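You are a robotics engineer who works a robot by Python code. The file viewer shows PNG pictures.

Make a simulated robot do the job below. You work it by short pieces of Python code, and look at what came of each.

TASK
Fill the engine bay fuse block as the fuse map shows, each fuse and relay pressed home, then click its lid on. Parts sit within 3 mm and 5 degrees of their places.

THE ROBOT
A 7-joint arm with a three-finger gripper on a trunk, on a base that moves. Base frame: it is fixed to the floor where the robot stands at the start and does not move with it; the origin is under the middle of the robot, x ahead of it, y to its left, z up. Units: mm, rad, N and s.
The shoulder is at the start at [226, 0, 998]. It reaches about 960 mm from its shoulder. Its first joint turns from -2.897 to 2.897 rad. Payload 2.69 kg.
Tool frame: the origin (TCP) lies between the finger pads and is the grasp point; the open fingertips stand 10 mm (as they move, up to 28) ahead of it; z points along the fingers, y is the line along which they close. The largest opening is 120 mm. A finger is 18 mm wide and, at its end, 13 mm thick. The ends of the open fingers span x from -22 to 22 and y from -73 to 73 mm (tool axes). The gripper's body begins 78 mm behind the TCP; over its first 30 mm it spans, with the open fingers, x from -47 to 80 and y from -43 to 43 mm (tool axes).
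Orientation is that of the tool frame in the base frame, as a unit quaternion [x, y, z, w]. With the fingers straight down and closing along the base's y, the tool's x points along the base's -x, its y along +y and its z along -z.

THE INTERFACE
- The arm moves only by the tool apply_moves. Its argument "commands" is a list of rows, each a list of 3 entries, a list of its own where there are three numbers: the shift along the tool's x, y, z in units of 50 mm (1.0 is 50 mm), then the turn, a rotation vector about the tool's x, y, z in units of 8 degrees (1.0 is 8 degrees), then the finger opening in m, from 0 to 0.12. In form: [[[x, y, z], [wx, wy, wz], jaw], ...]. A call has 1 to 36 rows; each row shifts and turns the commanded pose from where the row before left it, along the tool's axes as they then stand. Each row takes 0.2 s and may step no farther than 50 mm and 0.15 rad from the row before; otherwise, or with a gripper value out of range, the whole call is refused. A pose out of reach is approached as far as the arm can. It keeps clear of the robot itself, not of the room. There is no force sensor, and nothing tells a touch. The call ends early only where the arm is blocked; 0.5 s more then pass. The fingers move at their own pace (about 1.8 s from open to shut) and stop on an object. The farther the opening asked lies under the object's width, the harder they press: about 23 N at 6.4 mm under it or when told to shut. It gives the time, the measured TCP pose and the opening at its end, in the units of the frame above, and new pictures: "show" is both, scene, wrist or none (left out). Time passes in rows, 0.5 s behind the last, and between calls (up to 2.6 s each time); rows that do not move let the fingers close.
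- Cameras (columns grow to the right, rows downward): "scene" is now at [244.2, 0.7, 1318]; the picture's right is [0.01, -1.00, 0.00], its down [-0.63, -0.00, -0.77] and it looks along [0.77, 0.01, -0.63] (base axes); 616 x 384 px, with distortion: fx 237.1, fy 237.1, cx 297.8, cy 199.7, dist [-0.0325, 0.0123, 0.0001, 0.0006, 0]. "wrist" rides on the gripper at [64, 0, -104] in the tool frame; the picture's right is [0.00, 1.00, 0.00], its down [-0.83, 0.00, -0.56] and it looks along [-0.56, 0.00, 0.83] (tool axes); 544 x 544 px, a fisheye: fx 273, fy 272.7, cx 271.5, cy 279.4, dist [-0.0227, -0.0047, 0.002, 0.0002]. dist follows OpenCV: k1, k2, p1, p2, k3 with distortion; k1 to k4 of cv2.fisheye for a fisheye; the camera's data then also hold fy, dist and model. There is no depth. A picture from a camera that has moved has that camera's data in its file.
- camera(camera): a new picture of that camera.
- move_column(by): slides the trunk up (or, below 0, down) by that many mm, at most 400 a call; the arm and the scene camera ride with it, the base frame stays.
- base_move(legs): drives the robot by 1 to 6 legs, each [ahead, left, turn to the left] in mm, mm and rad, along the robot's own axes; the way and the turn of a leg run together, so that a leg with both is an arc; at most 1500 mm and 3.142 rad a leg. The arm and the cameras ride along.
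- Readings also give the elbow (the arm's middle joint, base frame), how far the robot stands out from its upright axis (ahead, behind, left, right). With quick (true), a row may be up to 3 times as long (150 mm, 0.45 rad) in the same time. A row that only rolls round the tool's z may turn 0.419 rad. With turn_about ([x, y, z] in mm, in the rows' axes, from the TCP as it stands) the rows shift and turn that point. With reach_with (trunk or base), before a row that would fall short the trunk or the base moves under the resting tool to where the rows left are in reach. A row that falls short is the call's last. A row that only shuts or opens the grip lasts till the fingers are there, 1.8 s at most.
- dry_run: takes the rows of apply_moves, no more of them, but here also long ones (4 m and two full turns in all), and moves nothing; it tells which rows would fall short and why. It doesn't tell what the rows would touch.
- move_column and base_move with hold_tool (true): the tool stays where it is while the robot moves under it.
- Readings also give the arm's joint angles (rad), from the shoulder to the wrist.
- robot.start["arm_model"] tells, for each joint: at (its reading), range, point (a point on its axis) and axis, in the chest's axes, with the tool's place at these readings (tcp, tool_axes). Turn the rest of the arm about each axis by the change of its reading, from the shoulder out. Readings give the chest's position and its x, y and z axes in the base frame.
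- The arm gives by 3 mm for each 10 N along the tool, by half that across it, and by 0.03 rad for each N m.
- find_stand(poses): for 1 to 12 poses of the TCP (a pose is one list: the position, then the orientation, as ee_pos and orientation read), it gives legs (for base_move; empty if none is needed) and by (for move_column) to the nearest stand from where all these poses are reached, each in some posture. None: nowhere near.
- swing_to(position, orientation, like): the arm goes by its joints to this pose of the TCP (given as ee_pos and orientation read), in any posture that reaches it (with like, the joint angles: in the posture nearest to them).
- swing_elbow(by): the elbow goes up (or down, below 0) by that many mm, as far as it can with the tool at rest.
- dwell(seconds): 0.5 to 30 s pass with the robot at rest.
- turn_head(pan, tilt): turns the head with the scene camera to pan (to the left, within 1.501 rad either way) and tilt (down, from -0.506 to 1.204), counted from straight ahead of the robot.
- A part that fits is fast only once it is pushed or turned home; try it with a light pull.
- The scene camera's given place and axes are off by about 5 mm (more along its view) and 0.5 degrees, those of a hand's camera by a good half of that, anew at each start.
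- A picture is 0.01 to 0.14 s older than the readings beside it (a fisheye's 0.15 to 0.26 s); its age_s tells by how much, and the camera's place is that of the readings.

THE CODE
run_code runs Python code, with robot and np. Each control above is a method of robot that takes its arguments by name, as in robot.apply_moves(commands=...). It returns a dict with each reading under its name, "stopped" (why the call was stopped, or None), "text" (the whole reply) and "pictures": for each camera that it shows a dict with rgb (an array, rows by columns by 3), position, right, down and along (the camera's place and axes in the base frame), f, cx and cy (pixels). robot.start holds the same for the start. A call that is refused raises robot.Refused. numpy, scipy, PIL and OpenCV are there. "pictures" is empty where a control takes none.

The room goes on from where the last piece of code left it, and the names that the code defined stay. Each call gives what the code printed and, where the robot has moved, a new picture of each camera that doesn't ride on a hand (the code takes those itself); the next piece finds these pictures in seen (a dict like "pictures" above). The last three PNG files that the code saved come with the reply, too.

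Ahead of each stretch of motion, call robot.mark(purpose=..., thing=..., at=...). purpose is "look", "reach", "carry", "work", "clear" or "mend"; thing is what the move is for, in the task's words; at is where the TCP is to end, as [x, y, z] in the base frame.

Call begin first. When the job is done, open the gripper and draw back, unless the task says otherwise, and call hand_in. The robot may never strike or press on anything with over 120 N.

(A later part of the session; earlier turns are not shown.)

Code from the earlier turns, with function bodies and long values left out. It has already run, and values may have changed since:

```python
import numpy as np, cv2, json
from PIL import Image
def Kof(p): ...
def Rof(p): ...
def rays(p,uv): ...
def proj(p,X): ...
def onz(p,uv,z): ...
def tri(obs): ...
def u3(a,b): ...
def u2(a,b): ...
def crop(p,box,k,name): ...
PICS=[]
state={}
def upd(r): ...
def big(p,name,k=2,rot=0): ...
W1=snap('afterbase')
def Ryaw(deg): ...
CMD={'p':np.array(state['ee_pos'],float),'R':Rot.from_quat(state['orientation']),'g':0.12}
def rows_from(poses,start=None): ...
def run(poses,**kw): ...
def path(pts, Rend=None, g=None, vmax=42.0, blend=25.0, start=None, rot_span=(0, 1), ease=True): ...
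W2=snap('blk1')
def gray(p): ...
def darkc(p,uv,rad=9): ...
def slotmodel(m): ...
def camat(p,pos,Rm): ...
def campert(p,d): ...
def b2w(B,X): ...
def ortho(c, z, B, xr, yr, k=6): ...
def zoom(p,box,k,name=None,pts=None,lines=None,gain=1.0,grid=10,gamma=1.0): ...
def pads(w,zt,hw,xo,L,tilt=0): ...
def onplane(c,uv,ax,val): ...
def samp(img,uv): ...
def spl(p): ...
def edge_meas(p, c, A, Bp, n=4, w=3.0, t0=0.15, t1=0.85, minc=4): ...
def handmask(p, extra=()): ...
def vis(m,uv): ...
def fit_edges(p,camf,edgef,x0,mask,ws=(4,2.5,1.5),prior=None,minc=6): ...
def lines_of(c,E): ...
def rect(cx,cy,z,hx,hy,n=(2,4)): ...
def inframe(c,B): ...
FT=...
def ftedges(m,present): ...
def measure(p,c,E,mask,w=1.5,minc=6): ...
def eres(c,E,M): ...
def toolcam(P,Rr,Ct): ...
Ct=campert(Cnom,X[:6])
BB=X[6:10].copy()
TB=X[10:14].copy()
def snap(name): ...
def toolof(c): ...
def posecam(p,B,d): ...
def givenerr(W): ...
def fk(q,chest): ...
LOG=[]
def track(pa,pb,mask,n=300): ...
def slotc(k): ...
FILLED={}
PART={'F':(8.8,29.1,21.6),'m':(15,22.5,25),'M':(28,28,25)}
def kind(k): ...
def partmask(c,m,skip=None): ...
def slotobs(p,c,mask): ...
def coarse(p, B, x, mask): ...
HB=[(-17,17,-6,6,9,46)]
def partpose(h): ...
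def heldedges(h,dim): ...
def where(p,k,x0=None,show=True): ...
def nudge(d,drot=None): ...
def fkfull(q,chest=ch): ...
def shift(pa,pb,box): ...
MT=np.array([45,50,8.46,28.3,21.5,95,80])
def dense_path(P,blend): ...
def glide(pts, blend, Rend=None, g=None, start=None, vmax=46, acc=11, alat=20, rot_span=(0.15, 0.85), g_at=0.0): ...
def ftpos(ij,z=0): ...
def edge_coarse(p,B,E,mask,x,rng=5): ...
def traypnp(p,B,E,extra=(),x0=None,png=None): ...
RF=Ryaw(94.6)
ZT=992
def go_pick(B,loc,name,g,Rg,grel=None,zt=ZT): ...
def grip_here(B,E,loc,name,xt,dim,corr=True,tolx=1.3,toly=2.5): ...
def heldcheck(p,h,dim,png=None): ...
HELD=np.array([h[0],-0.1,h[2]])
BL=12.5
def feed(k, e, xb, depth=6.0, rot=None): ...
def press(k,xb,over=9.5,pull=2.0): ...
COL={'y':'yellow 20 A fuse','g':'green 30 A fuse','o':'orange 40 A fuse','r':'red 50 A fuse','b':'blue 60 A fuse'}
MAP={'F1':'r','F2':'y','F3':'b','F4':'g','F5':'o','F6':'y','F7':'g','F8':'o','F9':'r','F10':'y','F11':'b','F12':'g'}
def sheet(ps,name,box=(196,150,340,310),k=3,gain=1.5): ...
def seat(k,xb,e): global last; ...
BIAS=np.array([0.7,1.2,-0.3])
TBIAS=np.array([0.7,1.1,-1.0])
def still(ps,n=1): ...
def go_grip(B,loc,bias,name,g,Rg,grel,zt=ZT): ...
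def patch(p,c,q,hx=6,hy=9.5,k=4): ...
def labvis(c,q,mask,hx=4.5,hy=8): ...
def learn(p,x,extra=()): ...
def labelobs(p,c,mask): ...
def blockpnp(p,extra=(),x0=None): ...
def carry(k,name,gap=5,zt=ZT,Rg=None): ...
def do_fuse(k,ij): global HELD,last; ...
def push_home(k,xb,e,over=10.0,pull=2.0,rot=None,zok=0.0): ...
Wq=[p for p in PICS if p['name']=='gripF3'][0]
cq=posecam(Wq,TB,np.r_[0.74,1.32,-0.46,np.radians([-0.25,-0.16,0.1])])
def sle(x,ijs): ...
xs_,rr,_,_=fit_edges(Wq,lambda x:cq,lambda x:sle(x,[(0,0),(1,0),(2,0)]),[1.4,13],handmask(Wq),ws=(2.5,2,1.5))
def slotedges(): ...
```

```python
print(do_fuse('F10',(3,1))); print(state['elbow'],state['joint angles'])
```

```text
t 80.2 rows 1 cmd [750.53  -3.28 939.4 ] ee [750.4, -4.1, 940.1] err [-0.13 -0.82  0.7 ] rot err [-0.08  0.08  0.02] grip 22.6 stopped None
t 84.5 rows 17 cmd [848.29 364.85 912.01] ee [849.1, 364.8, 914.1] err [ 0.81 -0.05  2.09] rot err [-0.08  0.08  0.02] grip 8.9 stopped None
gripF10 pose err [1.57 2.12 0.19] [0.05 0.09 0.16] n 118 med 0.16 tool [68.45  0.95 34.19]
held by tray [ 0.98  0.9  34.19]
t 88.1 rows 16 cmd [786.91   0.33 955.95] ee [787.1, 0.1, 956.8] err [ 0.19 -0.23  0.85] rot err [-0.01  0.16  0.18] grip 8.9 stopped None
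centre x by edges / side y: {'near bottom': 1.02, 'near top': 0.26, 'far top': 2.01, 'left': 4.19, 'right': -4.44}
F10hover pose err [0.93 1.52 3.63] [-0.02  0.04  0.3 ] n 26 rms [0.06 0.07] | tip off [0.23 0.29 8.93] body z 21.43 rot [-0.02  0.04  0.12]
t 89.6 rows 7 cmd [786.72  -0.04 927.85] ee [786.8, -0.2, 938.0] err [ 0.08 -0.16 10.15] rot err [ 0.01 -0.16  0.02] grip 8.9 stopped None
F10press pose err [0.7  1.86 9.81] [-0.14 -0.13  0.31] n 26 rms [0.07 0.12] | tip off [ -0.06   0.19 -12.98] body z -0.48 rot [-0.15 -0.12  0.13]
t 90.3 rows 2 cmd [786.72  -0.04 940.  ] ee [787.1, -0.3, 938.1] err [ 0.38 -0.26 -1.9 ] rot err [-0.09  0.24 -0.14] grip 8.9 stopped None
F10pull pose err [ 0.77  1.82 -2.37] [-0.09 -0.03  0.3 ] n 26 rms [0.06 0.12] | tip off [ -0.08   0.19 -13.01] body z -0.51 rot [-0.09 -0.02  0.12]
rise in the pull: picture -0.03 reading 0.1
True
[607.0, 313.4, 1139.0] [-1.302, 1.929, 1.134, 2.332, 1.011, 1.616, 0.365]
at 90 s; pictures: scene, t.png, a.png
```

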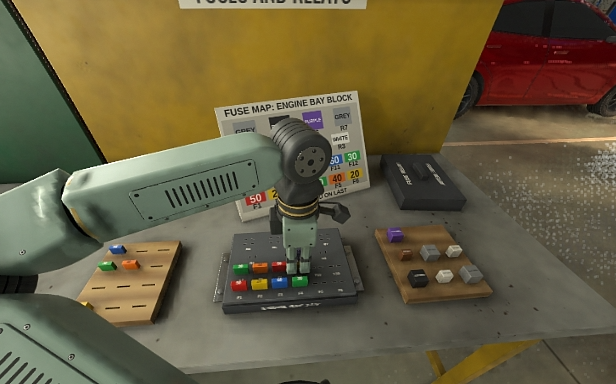

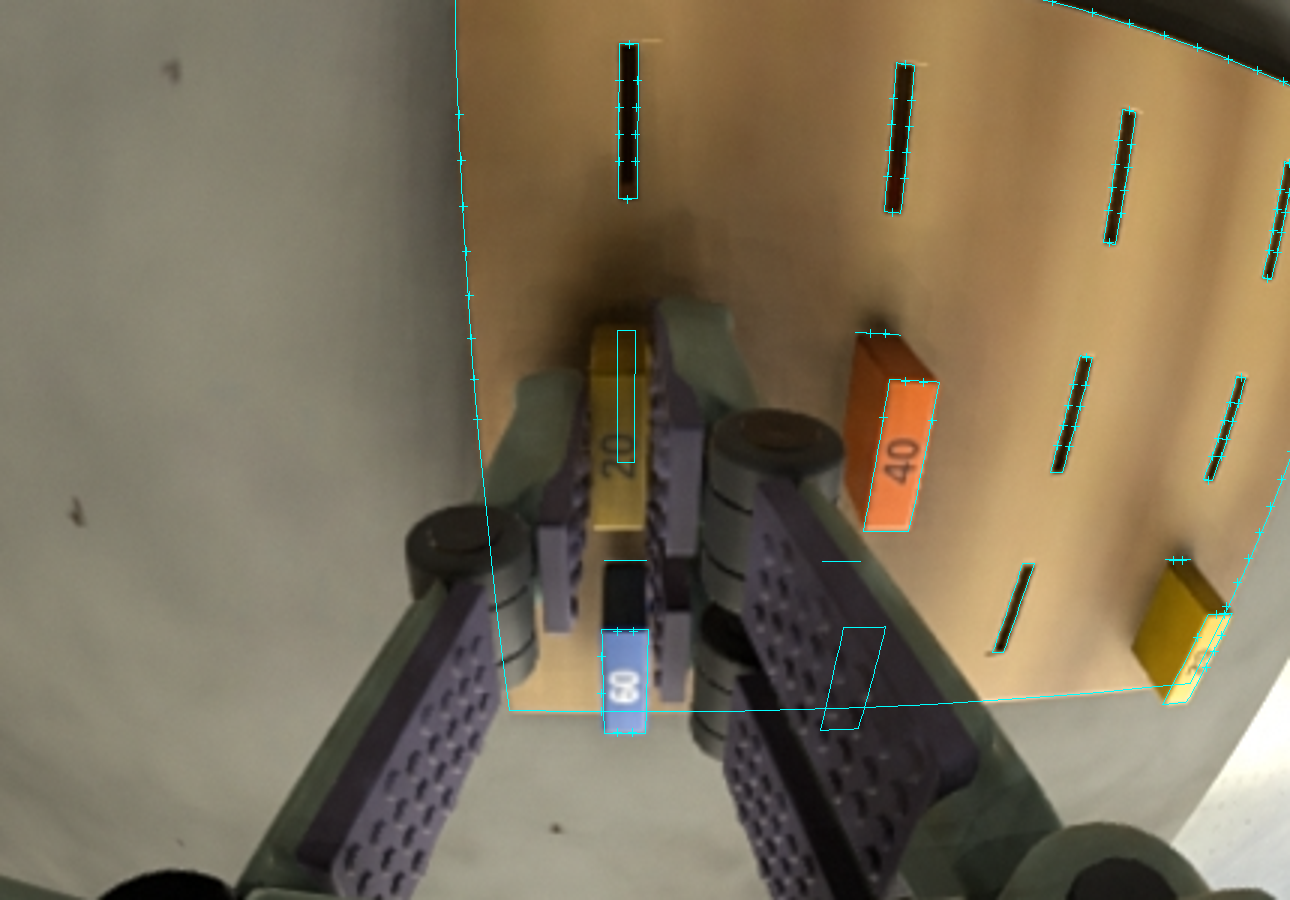

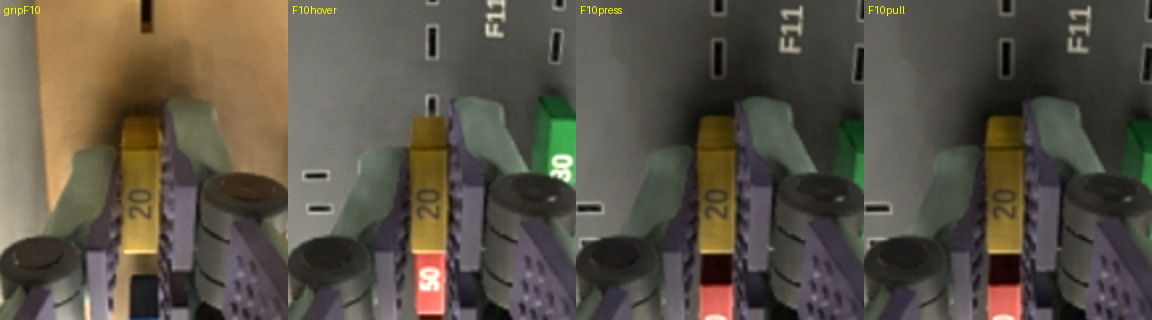

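```python
BIAS[:2]=0.75,1.5; TBIAS=np.array([0.9,1.5,-0.3])
print(do_fuse('F5',(2,1))); print(state['elbow'],state['joint angles'])
```

```text
t 91.3 rows 1 cmd [786.72  -0.04 940.  ] ee [786.9, -0.0, 941.3] err [0.18 0.04 1.3 ] rot err [-0.09  0.24 -0.14] grip 22.4 stopped None
t 95.4 rows 17 cmd [803.24 360.79 911.31] ee [804.5, 360.5, 912.8] err [ 1.26 -0.29  1.49] rot err [-0.17  0.32 -0.14] grip 9.4 stopped None
gripF5 pose err [1.08 2.01 0.78] [-0.11  0.09  0.14] n 108 med 0.08 tool [22.72  0.49 34.08]
held by tray [ 0.43  0.17 34.08]
t 99.2 rows 17 cmd [754.2  -41.39 955.84] ee [755.5, -41.6, 957.9] err [ 1.3  -0.21  2.06] rot err [-0.17  0.32 -0.14] grip 9.4 stopped None
centre x by edges / side y: {'near bottom': 0.57, 'near top': -0.27, 'far top': 0.18, 'left': 4.16, 'right': -4.25}
F5hover pose err [1.6  1.93 3.5 ] [-0.06  0.14  0.27] n 20 rms [0.13 0.33] | tip off [0.76 0.32 8.8 ] body z 21.3 rot [-0.04  0.15  0.09]
t 100.7 rows 7 cmd [753.47 -41.78 927.74] ee [753.5, -42.1, 938.2] err [ 0.03 -0.32 10.46] rot err [-0.24 -0.09  0.18] grip 9.4 stopped None
F5press pose err [ 1.29  1.86 10.62] [-0.03 -0.01  0.31] n 16 rms [0.07 0.17] | tip off [ -0.19  -0.04 -12.18] body z 0.32 rot [-0.03 -0.01  0.12]
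t 101.4 rows 2 cmd [753.47 -41.78 940.2 ] ee [753.7, -42.1, 938.4] err [ 0.23 -0.32 -1.8 ] rot err [-0.17  0.32 -0.14] grip 9.4 stopped None
F5pull pose err [ 1.35  1.88 -2.82] [-0.05  0.03  0.28] n 16 rms [0.06 0.17] | tip off [ -0.17  -0.04 -13.16] body z -0.66 rot [-0.05  0.04  0.1 ]
rise in the pull: picture -0.98 reading 0.2
True
[633.8, 300.0, 1137.4] [-1.204, 1.927, 1.072, 2.407, 0.962, 1.613, 0.18]
at 101 s; pictures: scene, t.png, a.png
```

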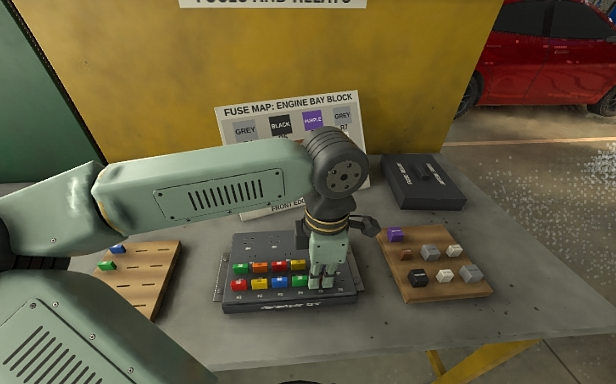

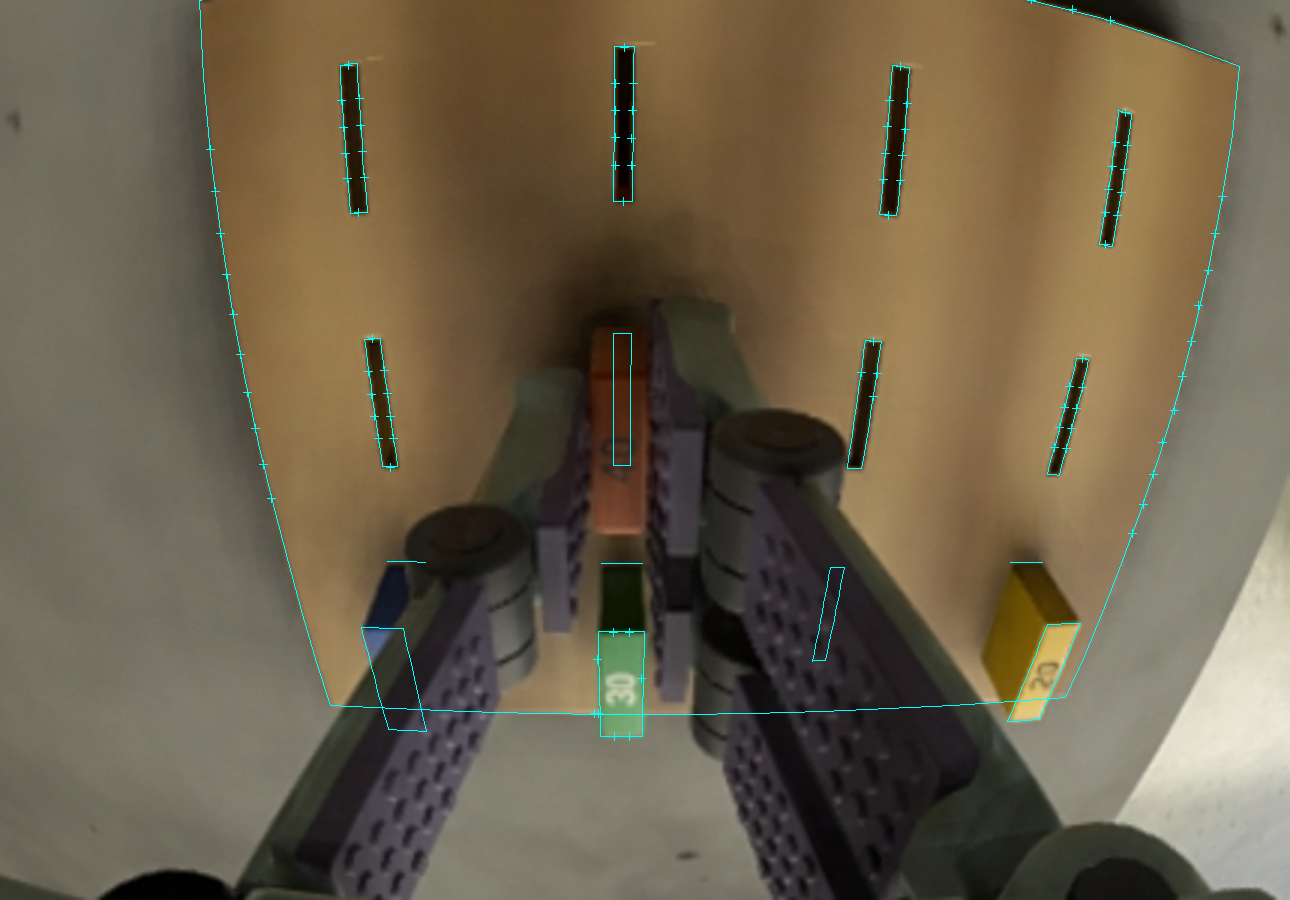

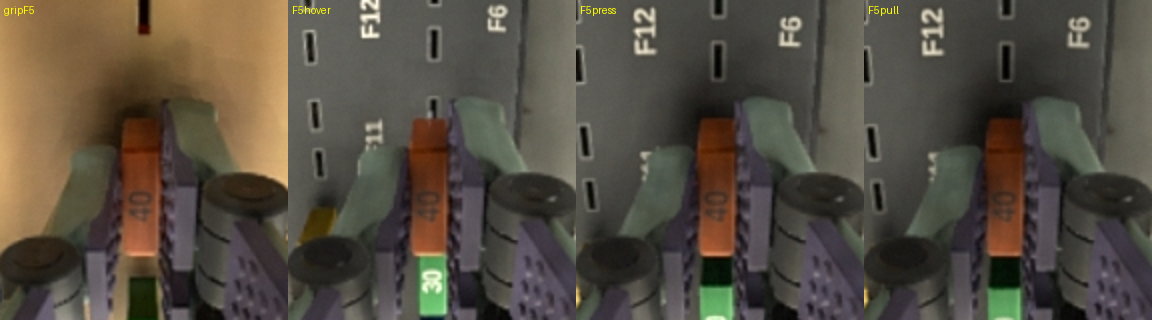

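```python
BIAS[:2]=1.0,1.7; TBIAS=np.array([1.1,1.8,0.3])
print(do_fuse('F11',(3,2))); print(state['elbow'],state['joint angles'])
```

```text
t 102.2 rows 1 cmd [753.47 -41.78 940.2 ] ee [753.1, -42.8, 942.7] err [-0.37 -1.02  2.5 ] rot err [-0.16 -0.17  0.02] grip 22.5 stopped None
t 106.6 rows 19 cmd [843.83 413.98 910.71] ee [844.5, 413.1, 912.8] err [ 0.67 -0.88  2.09] rot err [-0.01  0.16  0.02] grip 9.3 stopped None
gripF11 pose err [0.58 1.38 1.07] [0.07 0.01 0.05] n 122 med 0.12 tool [66.95 49.63 33.77]
held by tray [-0.33 -0.55 33.77]
t 110.5 rows 18 cmd [789.89 -39.35 955.53] ee [789.9, -40.0, 957.6] err [ 0.01 -0.65  2.07] rot err [-0.01  0.16  0.02] grip 9.3 stopped None
centre x by edges / side y: {'near bottom': -0.07, 'near top': -0.83, 'far top': 0.46, 'left': 4.18, 'right': -4.5}
F11hover pose err [0.25 1.48 8.29] [ 0.04 -0.04  0.25] n 18 rms [0.09 0.4 ] | tip off [-0.74 -0.13 13.6 ] body z 26.1 rot [ 0.04 -0.04  0.07]
t 112.0 rows 7 cmd [790.6  -39.11 927.43] ee [789.4, -40.5, 937.2] err [-1.2  -1.39  9.77] rot err [-0.   -0.    0.02] grip 9.3 stopped None
F11press pose err [-0.01  1.73 10.41] [-0.01 -0.16  0.26] n 16 rms [0.1  0.25] | tip off [ -0.14   0.28 -12.39] body z 0.11 rot [-0.02 -0.16  0.08]
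t 112.7 rows 2 cmd [790.6  -39.11 939.2 ] ee [789.7, -40.6, 937.5] err [-0.9  -1.49 -1.7 ] rot err [-0.02  0.49  0.02] grip 9.3 stopped None
F11pull pose err [ 0.01  1.67 -2.4 ] [ 0.03 -0.13  0.26] n 16 rms [0.15 0.43] | tip off [ -0.14   0.25 -13.42] body z -0.92 rot [ 0.02 -0.14  0.08]
rise in the pull: picture -1.03 reading 0.3
True
[650.6, 289.8, 1129.9] [-1.154, 1.916, 1.138, 2.313, 1.021, 1.635, 0.237]
at 113 s; pictures: scene, t.png, a.png
```

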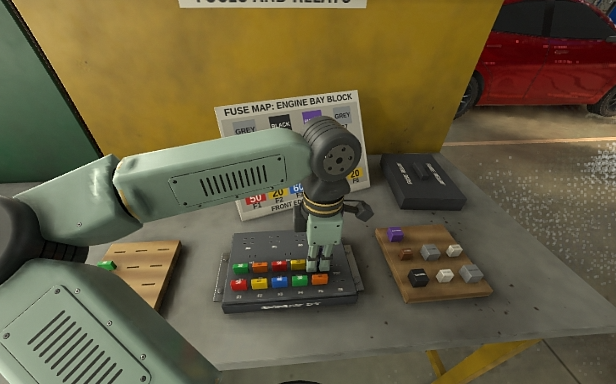

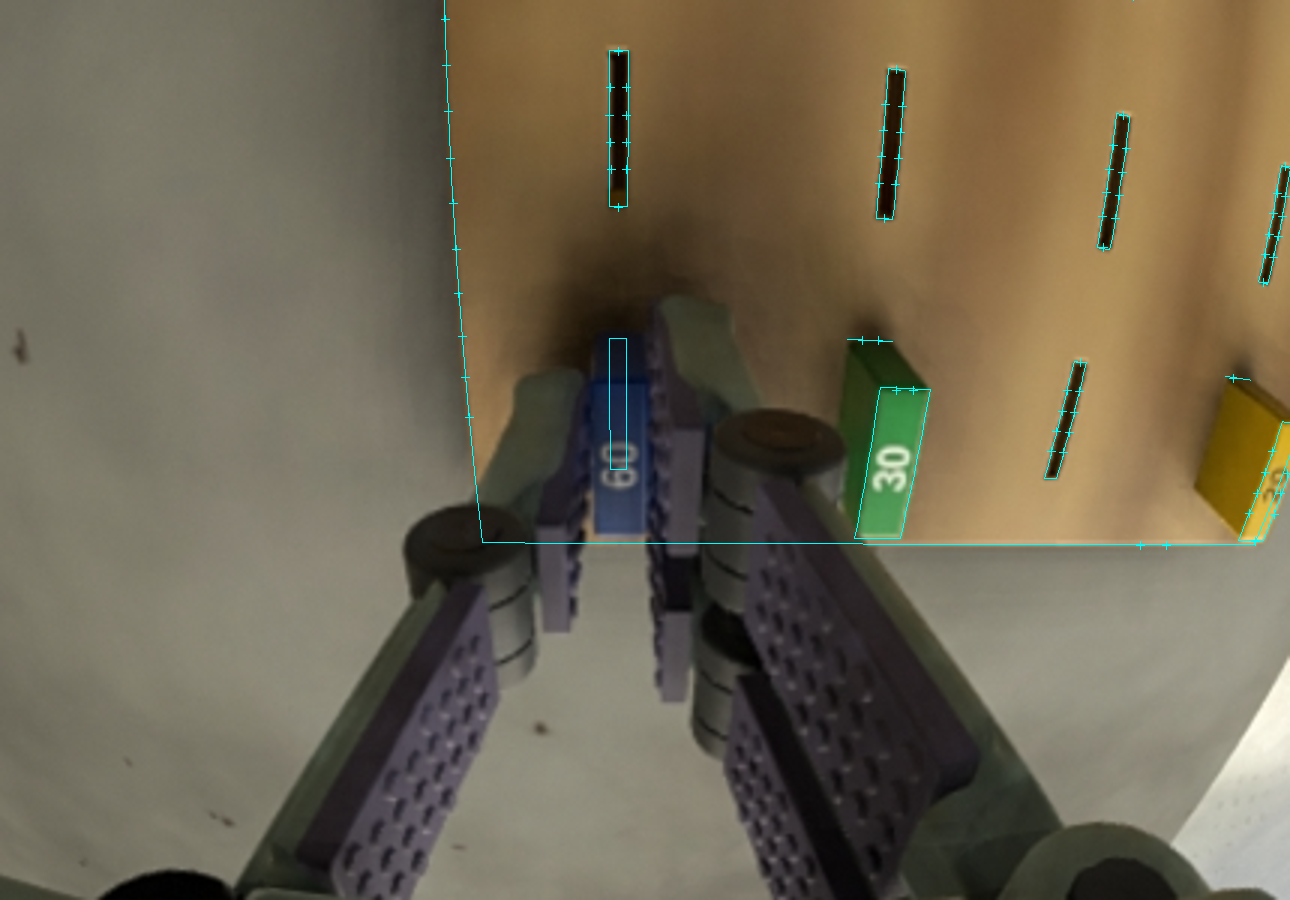

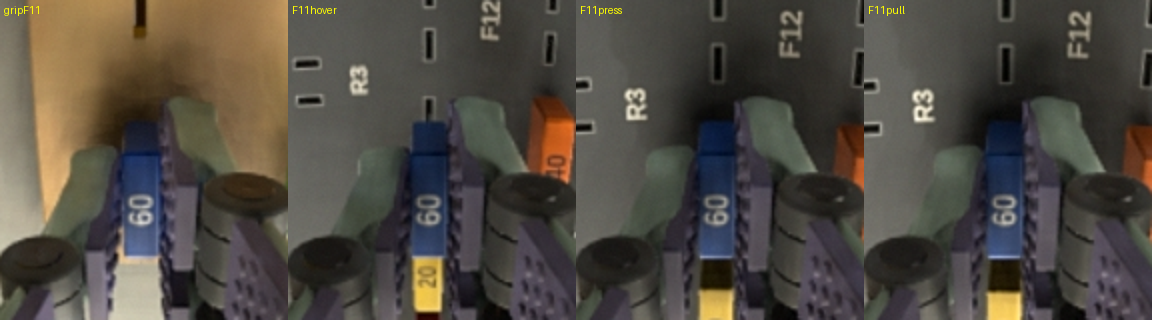

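```python
byname={p['name']:p for p in PICS}; XL={l[0]:l[3] for l in LOG if l[4]=='B'}
Wq=byname['F11hover']; big(Wq,'w.png')
def outl(x,z=0): return [((x[0],-124,z),(x[0],124,z),24),((x[1],-124,z),(x[1],124,z),24),((-84,x[2],z),(84,x[2],z),16),((-84,x[3],z),(84,x[3],z),16)]
for nm in ('F1hover','F7hover','F2hover','F8hover','F3hover','F9hover','F4hover','F10hover','F5hover','F11hover','F11pull'):
    Wq=byname[nm]; c=posecam(Wq,BB,XL[nm]); m=partmask(c,handmask(Wq,HB)); E=outl([-84.3,84.3,-124,124]); M=measure(Wq,c,E,m,w=2.5,minc=3)
    Xq=onz(c,M[2],0); print(nm,[(int((M[0]==i).sum()),round(float(np.median(Xq[M[0]==i,0 if i<2 else 1])),2),round(float(np.std(Xq[M[0]==i,0 if i<2 else 1])),2)) if (M[0]==i).any() else None for i in range(4)])
Wq=byname['F11hover']; c=posecam(Wq,BB,XL['F11hover']); Image.fromarray(np.clip(ortho(c,0,np.zeros(4),(-100,100),(-170,0),6)*1.5,0,255).astype(np.uint8)).save('a.png')
```

```text
F1hover [(17, -84.74, 0.05), (13, 83.74, 0.08), None, (11, 123.06, 0.17)]
F7hover [(17, -84.21, 0.14), (14, 83.95, 0.08), None, (4, 122.99, 0.29)]
F2hover [(17, -84.81, 0.03), (17, 83.57, 0.04), None, None]
F8hover [(20, -84.24, 0.39), (19, 84.09, 0.29), None, None]
F3hover [(12, -84.73, 0.06), (23, 83.61, 0.06), None, None]
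F9hover [(16, -84.79, 0.55), (20, 84.07, 0.17), None, None]
F4hover [(7, -84.76, 0.06), (22, 83.64, 0.04), (14, -125.37, 0.64), (1, 121.07, 0.0)]
F10hover [(12, -83.83, 0.73), (17, 84.24, 0.16), (14, -125.33, 0.57), None]
F5hover [(2, -84.72, 0.1), (17, 83.8, 0.1), (16, -124.83, 0.75), None]
F11hover [(6, -84.1, 0.92), (11, 84.23, 0.2), (16, -124.93, 0.6), None]
F11pull [(5, -83.49, 0.12), (11, 84.06, 0.11), (16, -124.88, 0.71), None]
at 113 s; pictures: w.png, a.png
```

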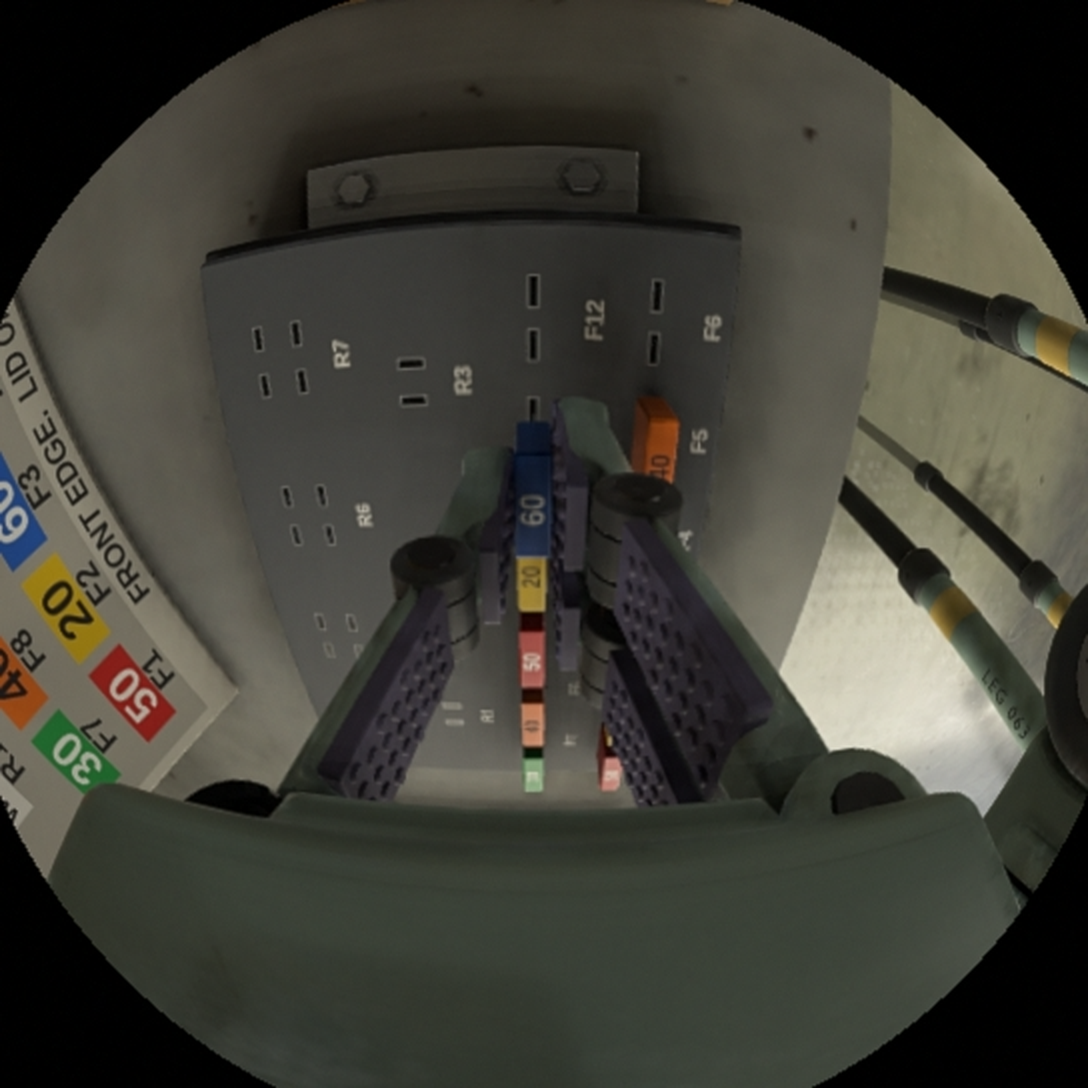

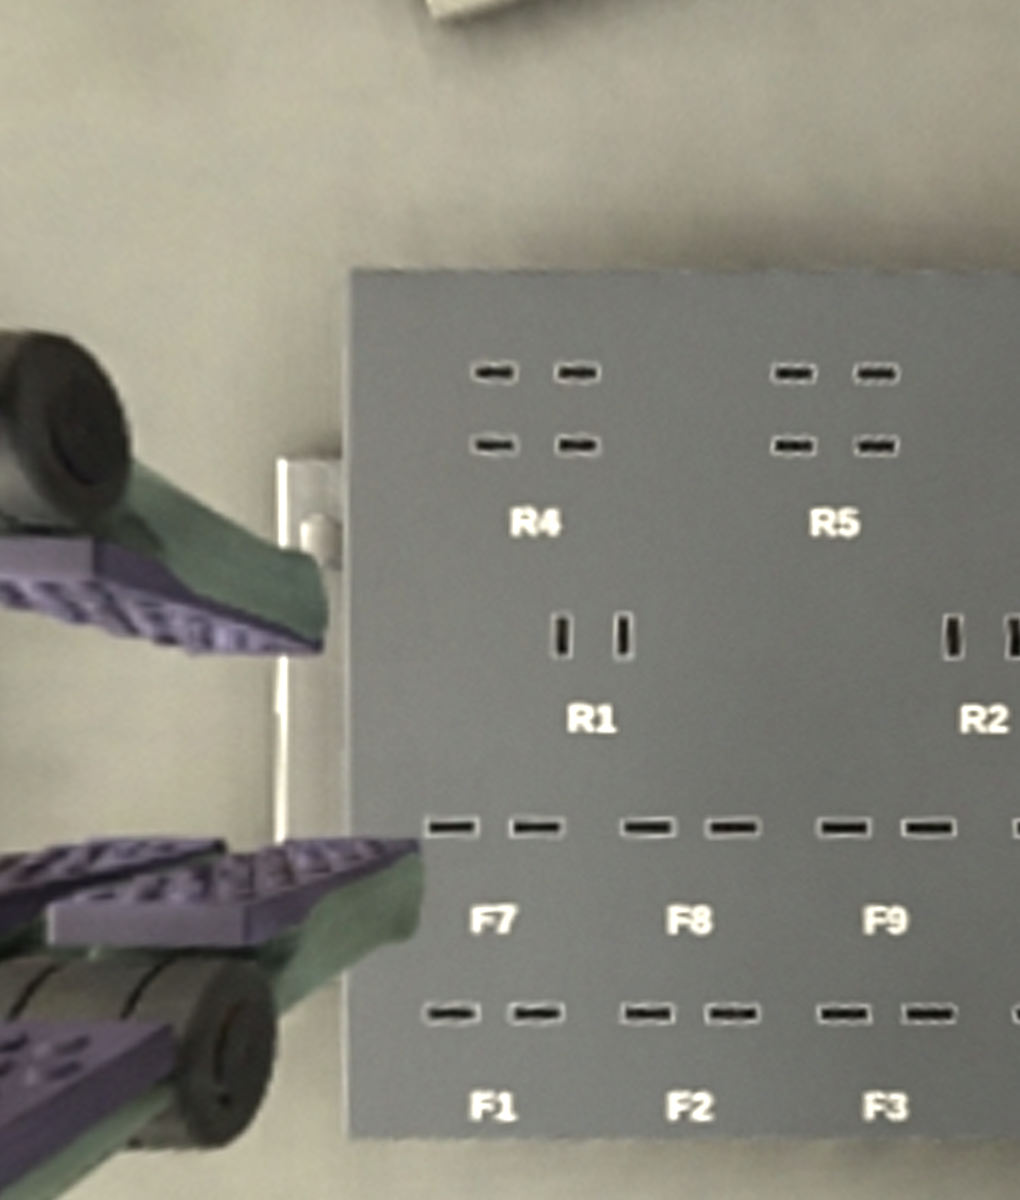

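```python
BIAS[:2]=0.7,1.7; TBIAS=np.array([0.8,1.6,0.3])
print(do_fuse('F6',(0,2))); print(state['elbow'],state['joint angles'])
```

```text
t 113.7 rows 1 cmd [790.6  -39.11 939.2 ] ee [790.4, -39.9, 941.1] err [-0.2  -0.79  1.9 ] rot err [ 0.08 -0.08  0.02] grip 22.3 stopped None
t 118.2 rows 19 cmd [709.57 403.21 910.71] ee [709.4, 403.4, 912.4] err [-0.17  0.19  1.69] rot err [ 0.08 -0.08  0.02] grip 9.2 stopped None
gripF6 pose err [0.35 2.55 0.4 ] [ 0.09 -0.07  0.06] n 128 med 0.13 tool [-67.87  50.99  33.1 ]
held by tray [ 1.04 -0.33 33.09]
t 122.1 rows 18 cmd [757.37 -78.86 954.85] ee [757.1, -78.3, 957.8] err [-0.27  0.56  2.95] rot err [-0.   -0.    0.02] grip 9.2 stopped None
centre x by edges / side y: {'near bottom': 1.02, 'near top': 1.52, 'far top': 1.86, 'left': 4.17, 'right': -4.29}
F6hover pose err [-0.71  0.88  8.26] [-0.03 -0.04  0.34] n 10 rms [0.03 0.2 ] | tip off [-1.44 -0.72 13.56] body z 26.06 rot [-0.03 -0.03  0.16]
t 123.6 rows 7 cmd [758.75 -78.1  926.75] ee [755.7, -79.5, 936.2] err [-3.05 -1.4   9.45] rot err [-0.32 -0.17  0.02] grip 9.2 stopped None
F6press pose err [-0.99  1.1  10.98] [-0.06 -0.01  0.28] n 7 rms [0.14 0.13] | tip off [ -0.29   0.13 -11.82] body z 0.68 rot [-0.06 -0.01  0.1 ]
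t 124.3 rows 2 cmd [758.75 -78.1  938.2 ] ee [755.9, -79.5, 936.3] err [-2.85 -1.4  -1.9 ] rot err [-0.17  0.16 -0.14] grip 9.2 stopped None
F6pull pose err [-0.85  1.22 -1.76] [-0.06  0.01  0.23] n 7 rms [0.88 0.1 ] | tip off [ -0.15   0.24 -13.12] body z -0.62 rot [-0.06  0.02  0.05]
rise in the pull: picture -1.29 reading 0.1
True
[673.2, 272.5, 1140.8] [-1.065, 1.941, 1.098, 2.382, 0.977, 1.599, 0.075]
at 124 s; pictures: scene, t.png, a.png
```

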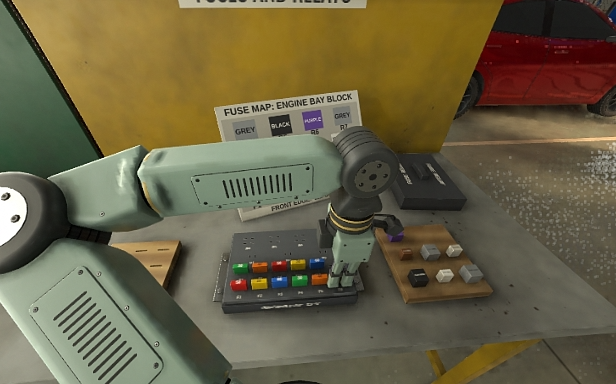

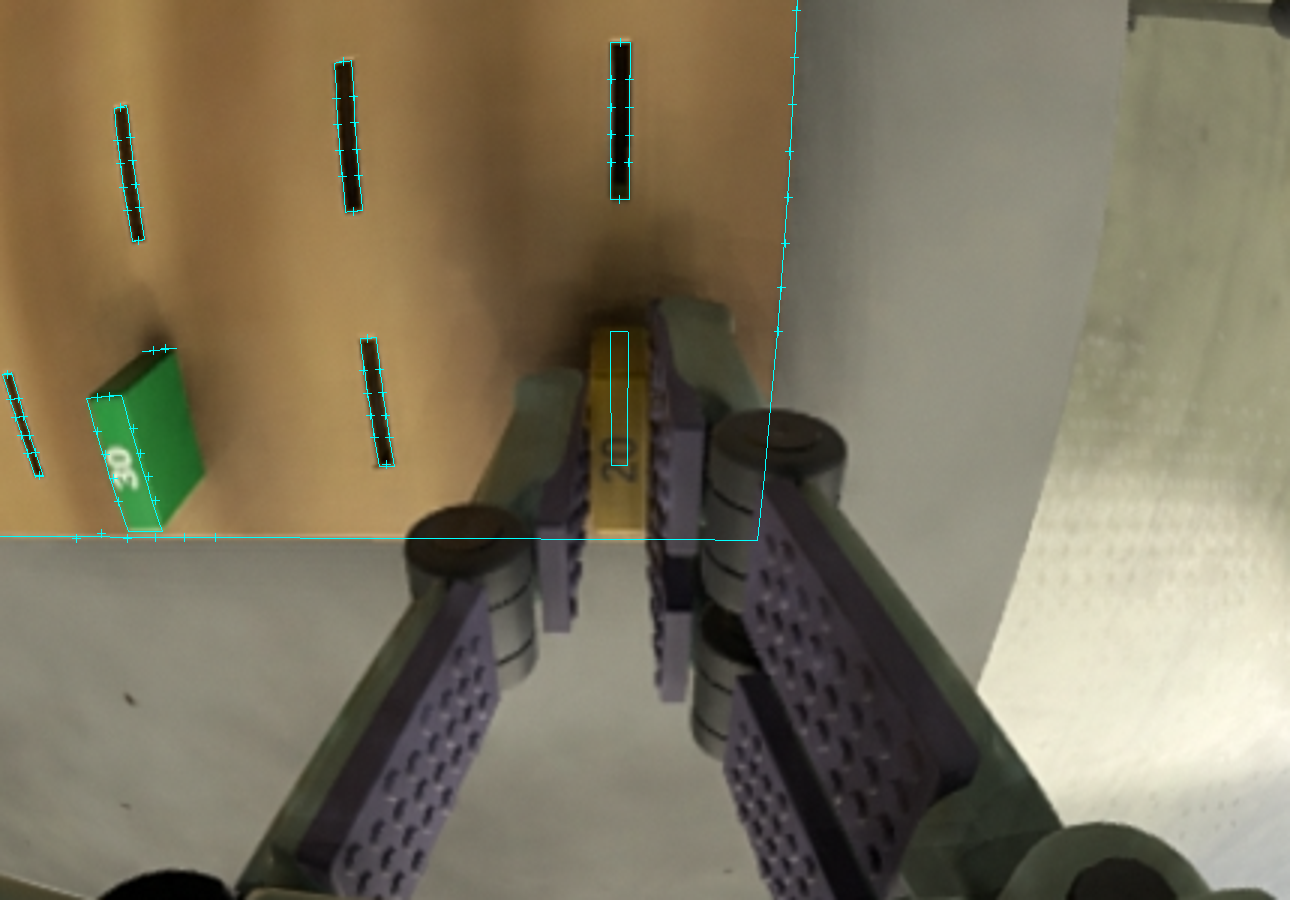

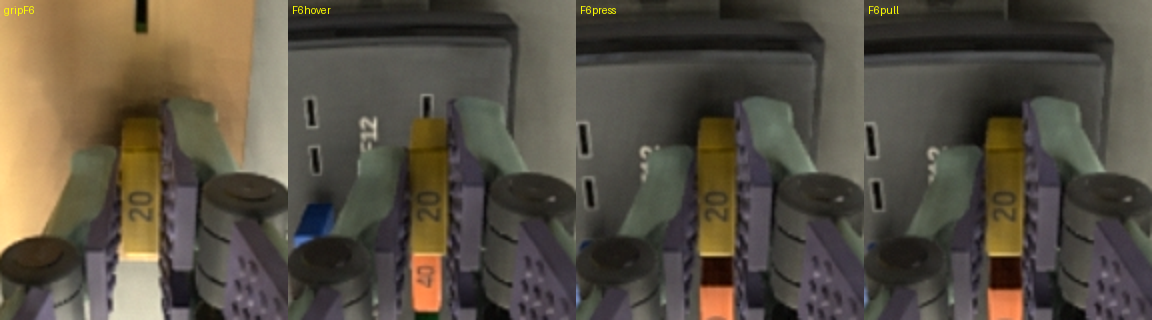

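```python
def carry(k,name,gap=4,zt=ZT,Rg=None):
    Rg=Rg or RF
    tgt=b2w(BB,slotc(k)+[0,0,gap+BL])-Rg.apply(HELD)-BIAS; P0=CMD['p'].copy()
    robot.mark(purpose='carry',thing=name+' to '+k,at=[float(v) for v in tgt-[0,0,gap+BL]])
    run(glide([[P0[0],P0[1],zt],[tgt[0],tgt[1],zt+3],tgt],[(42,40),(35,20)],Rg))
    return upd(robot.dwell(seconds=0.5))
BIAS[:2]=0.4,1.6
print(do_fuse('F12',(2,2))); print(state['elbow'],state['joint angles'])
```

```text
t 125.1 rows 1 cmd [758.75 -78.1  938.2 ] ee [757.3, -78.1, 940.5] err [-1.45  0.    2.3 ] rot err [-0.25  0.23 -0.14] grip 22.1 stopped None
t 129.7 rows 20 cmd [799.28 410.53 910.71] ee [798.6, 409.6, 913.6] err [-0.68 -0.93  2.89] rot err [-0.09  0.24 -0.14] grip 9.1 stopped None
gripF12 pose err [-0.25  1.64  1.29] [-0.04  0.08  0.06] n 131 med 0.09 tool [21.46 50.13 33.99]
held by tray [ 0.11 -1.1  33.99]
t 133.7 rows 18 cmd [793.62 -76.68 954.75] ee [792.1, -75.1, 956.4] err [-1.52  1.58  1.65] rot err [-0.17  0.16 -0.14] grip 9.1 stopped None
centre x by edges / side y: {'near bottom': 0.0, 'near top': 0.94, 'far top': 1.23, 'left': 4.17, 'right': -4.45}
F12hover pose err [-0.89  1.85  2.41] [-0.07  0.02  0.23] n 6 rms [0.13 0.21] | tip off [-1.28  0.3   6.71] body z 19.21 rot [-0.07  0.02  0.05]
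t 135.7 rows 7 cmd [794.93 -77.   927.65] ee [793.2, -76.9, 936.7] err [-1.73  0.1   9.05] rot err [-0.08  0.08  0.02] grip 9.1 stopped None
F12press pose err [-0.9   2.11 10.96] [-0.06  0.04  0.15] n 6 rms [0.08 0.29] | tip off [ -0.01   0.14 -11.84] body z 0.66 rot [-0.06  0.04 -0.03]
t 136.3 rows 2 cmd [794.93 -77.   938.7 ] ee [793.4, -76.9, 936.7] err [-1.53  0.1  -2.  ] rot err [ 0.06  0.41 -0.06] grip 9.1 stopped None
F12pull pose err [-0.92  2.07 -1.6 ] [-0.08  0.04  0.11] n 6 rms [0.08 0.34] | tip off [ -0.03   0.09 -13.34] body z -0.84 rot [-0.07  0.04 -0.07]
rise in the pull: picture -1.51 reading 0.0
True
[686.8, 266.8, 1137.7] [-1.021, 1.925, 1.162, 2.285, 1.031, 1.627, 0.138]
at 136 s; pictures: scene, t.png, a.png
```

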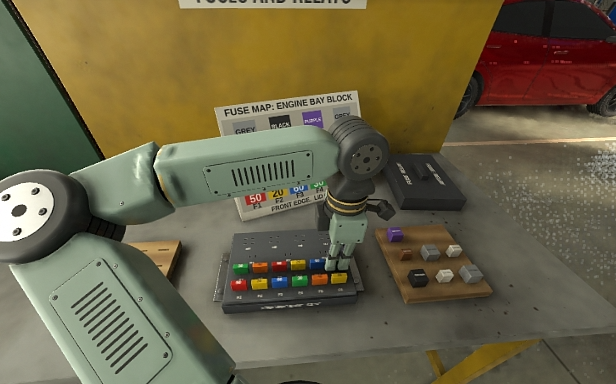

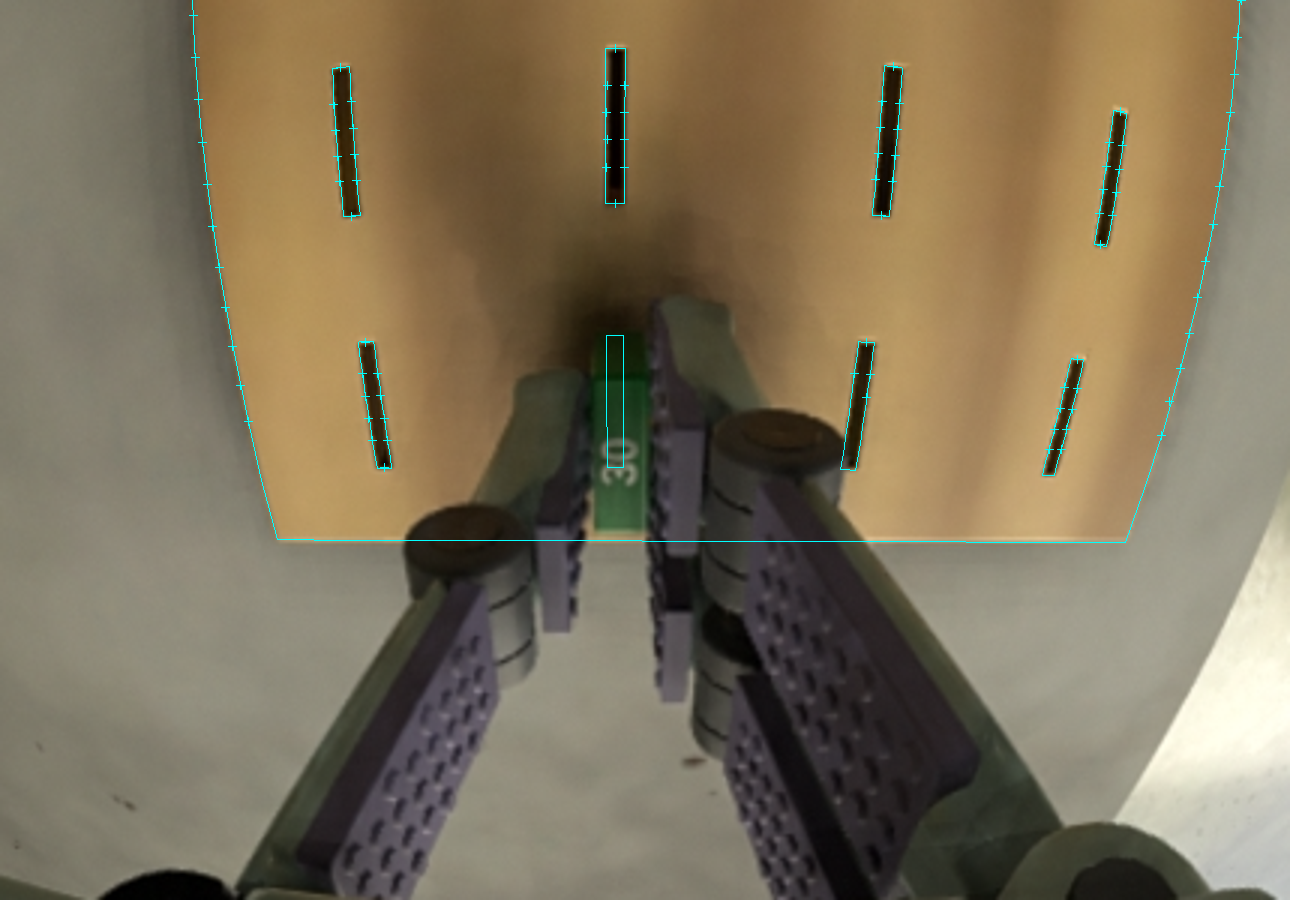

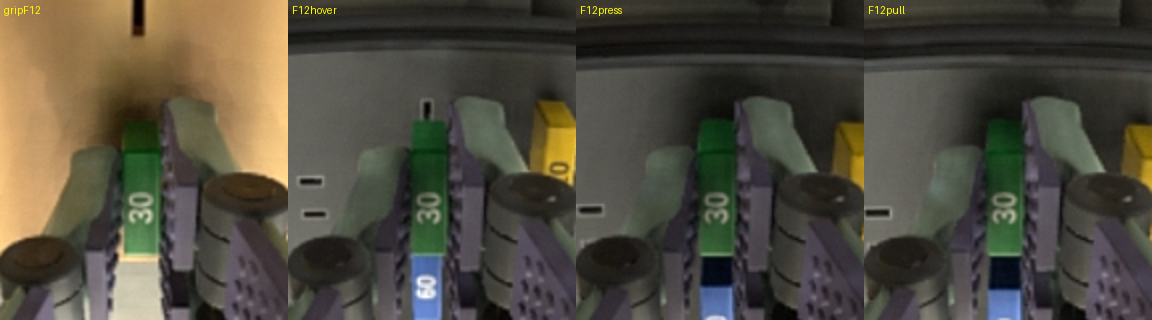

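```python
c1=toolcam(*W1['cmd'],Ct)
def z6(a,b): return [150+(a+.5)/6-.5,180+(b+.5)/6-.5]
RB=np.array([840,-300,878,np.radians(4.7)])
c1r=inframe(c1,RB)
print('tray corners',onz(c1r,[z6(75,203),z6(925,118),z6(938,828),z6(268,862)],0))
tops={'black':[(712,280),(845,272),(851,388),(718,397)],'white':[(430,320),(545,312),(548,385),(437,393)],'grey':[(142,326),(263,313),(285,433),(165,445)],
'brown':[(745,566),(843,560),(847,611),(748,616)],'grey2':[(461,563),(588,555),(598,652),(478,660)],'white2':[(222,598),(318,593),(328,646),(235,652)],'purple':[(748,761),(868,753),(870,838),(755,846)]}
for k,v in tops.items():
    Xq=onz(c1r,[z6(*a) for a in v],25); print(k,Xq.mean(0)[:2],np.ptp(Xq,axis=0)[:2])
c2r=inframe(posecam(W2,np.zeros(4),np.r_[-0.26,0.75,0.72,np.radians([-0.21,0.09,-0.05])]),RB)
print(onz(c2r,[u2(272,132),u2(724,123)],0), onz(c2r,[u2(322,45),u2(485,24),u2(654,30)],25))
print(tri([(c1r,z6(785,335)),(c2r,u2(654,30))]),tri([(c1r,z6(812,803)),(c2r,u2(322,45))]),tri([(c1r,z6(797,590)),(c2r,u2(485,24))]))
zoom(W2,(120,0,380,90),6,'a.png',gain=1.3)
```

```text
tray corners [[-97.74 -88.51   0.  ]
 [-98.05  91.15   0.  ]
 [ 90.91  92.66   0.  ]
 [ 91.48 -87.58   0.  ]]
black [-63.06  59.44] [25.32 26.47]
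white [-63.9    1.96] [16.31 23.97]
grey [-63.62 -56.29] [27.59 28.06]
brown [-3.54 59.12] [13.18 21.37]
grey2 [-2.7   1.91] [25.59 27.78]
white2 [ -3.26 -56.15] [14.73 23.13]
purple [56.6  59.62] [26.93 27.76]
[[ 90.29  88.46   0.  ]
 [-97.91  91.4    0.  ]] [[ 57.96  59.96  25.  ]
 [ -3.36  60.94  25.  ]
 [-63.5   60.56  25.  ]]
(array([-63.3 ,  60.35,  25.16]), [array([ 0.2, -0.2]), array([-0.2, -0.3])]) (array([58.03, 59.88, 24.49]), [array([-0.1,  0.1]), array([0.2, 0.1])]) (array([-2.85, 59.83, 23.77]), [array([ 0.3, -0.4]), array([-0.5, -0.6])])
at 136 s; pictures: a.png
```

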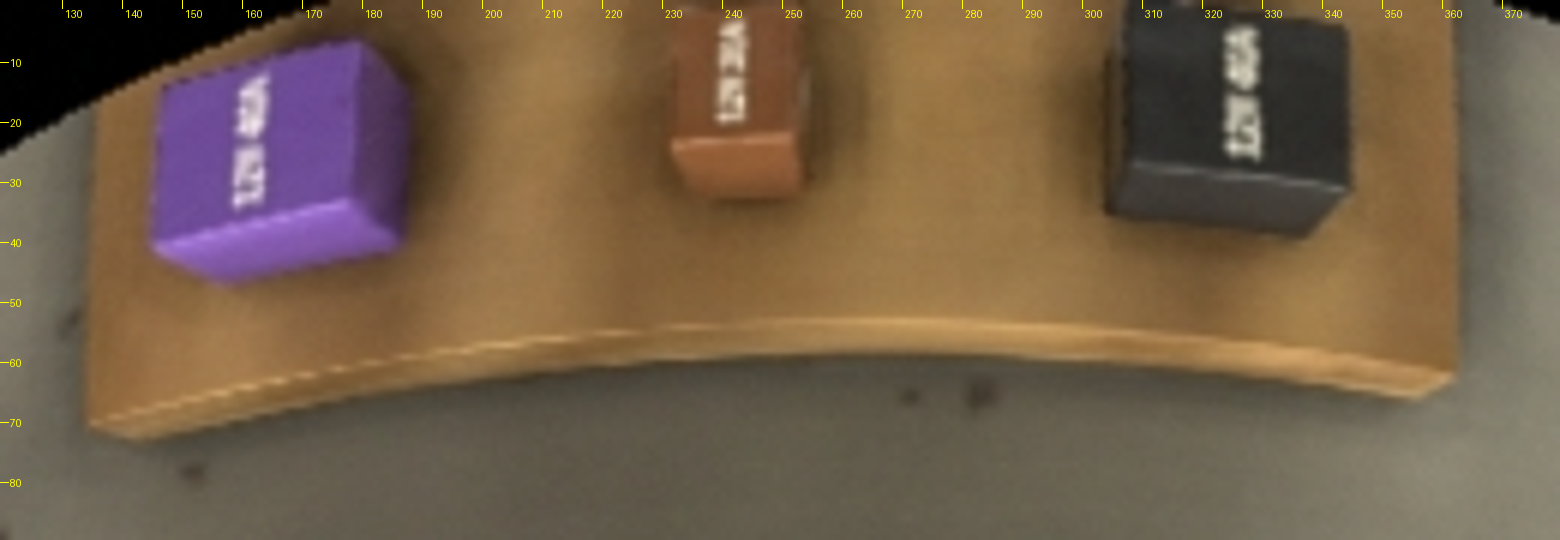

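```python
RB[:3]=b2w(RB,[-3.2,1.7,0]); print(RB)
byname={p['name']:p for p in PICS}; XL={l[0]:l[3] for l in LOG if l[4]=='B'}
ZSEAT={'F':-0.7,'m':-0.7,'M':-0.7}
def topedges(keys,dz=0):
    E=[]
    for k in keys:
        a,b,h=PART[kind(k)]; q=slotc(k); E+=rect(q[0],q[1],h+ZSEAT[kind(k)]+dz,a/2,b/2,(2,4) if kind(k)=='F' else (4,4))
    return E
order=['F1','F7','F2','F8','F3','F9','F4','F10','F5','F11','F6','F12']
for nm,n in (('F8hover',3),('F9hover',5),('F10hover',7),('F11hover',9),('F6hover',10),('F12hover',11),('F12pull',11)):
    Wq=byname[nm]; c=posecam(Wq,BB,XL[nm]); m=handmask(Wq,HB); ks=order[:n]
    xx,rr,UV,I=fit_edges(Wq,lambda x:c,lambda x:[(np.array(a)+x,np.array(b)+x,n) for a,b,n in topedges(ks)],np.zeros(3),m,ws=(2,1.5),prior=lambda x:x[2:]/1*.3)
    M=measure(Wq,c,[((-80,-124,0),(80,-124,0),16),((84,-120,0),(84,0,0),12)],m,w=2,minc=3); Xq=onz(c,M[2],0)
    print(nm,xx,len(rr),np.median(np.abs(rr)).round(2),Xq[M[0]==0,1],Xq[M[0]==1,0].mean())
Wq=byname['F12hover']; c=posecam(Wq,BB,XL['F12hover']); zoom(Wq,(60,80,420,400),4,'a.png',gain=1.8,lines=lines_of(c,topedges(order[:11])+rect(0,0,0,84,124)))
```

```text
[ 836.67 -298.57  878.      0.08]
F8hover [-0.04  0.25  0.21] 7 0.12 [] 83.74613157397414
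F9hover [-0.22  0.55 -0.35] 20 0.17 [] 84.15541165328459
F10hover [-0.21  0.34  0.06] 31 0.15 [-124.34 -124.25 -124.09 -124.25 -124.18 -124.12] 84.14853666681749
F11hover [-0.18  0.55 -0.02] 34 0.23 [-125.05 -125.08 -124.97 -124.93 -124.93 -124.83 -124.74 -125.03 -123.48 -125.11 -125.02 -123.36 -124.82 -124.92 -124.9 ] 84.20424037443428
F6hover [-0.59  1.49 -0.87] 31 0.23 [-123.8  -123.85 -123.77 -123.71 -123.65 -123.62 -123.61 -123.52 -123.46 -123.4  -123.32 -123.26 -123.25 -123.26 -123.39 -123.53] 83.52473982988944
F12hover [-0.46  0.89  0.21] 34 0.26 [-123.65 -124.99 -123.83 -123.83 -123.83 -123.76 -123.73 -123.67 -123.68 -123.61 -123.55 -123.51 -123.46 -123.38 -123.31 -123.29] 84.29396339750036
F12pull [0.13 0.69 0.01] 21 0.21 [-123.51 -123.44 -124.36 -124.2  -124.26 -123.35 -123.34 -123.31 -123.29 -123.26 -123.23 -123.31 -123.41 -123.41 -123.43] 83.83195764845497
at 136 s; pictures: a.png
```

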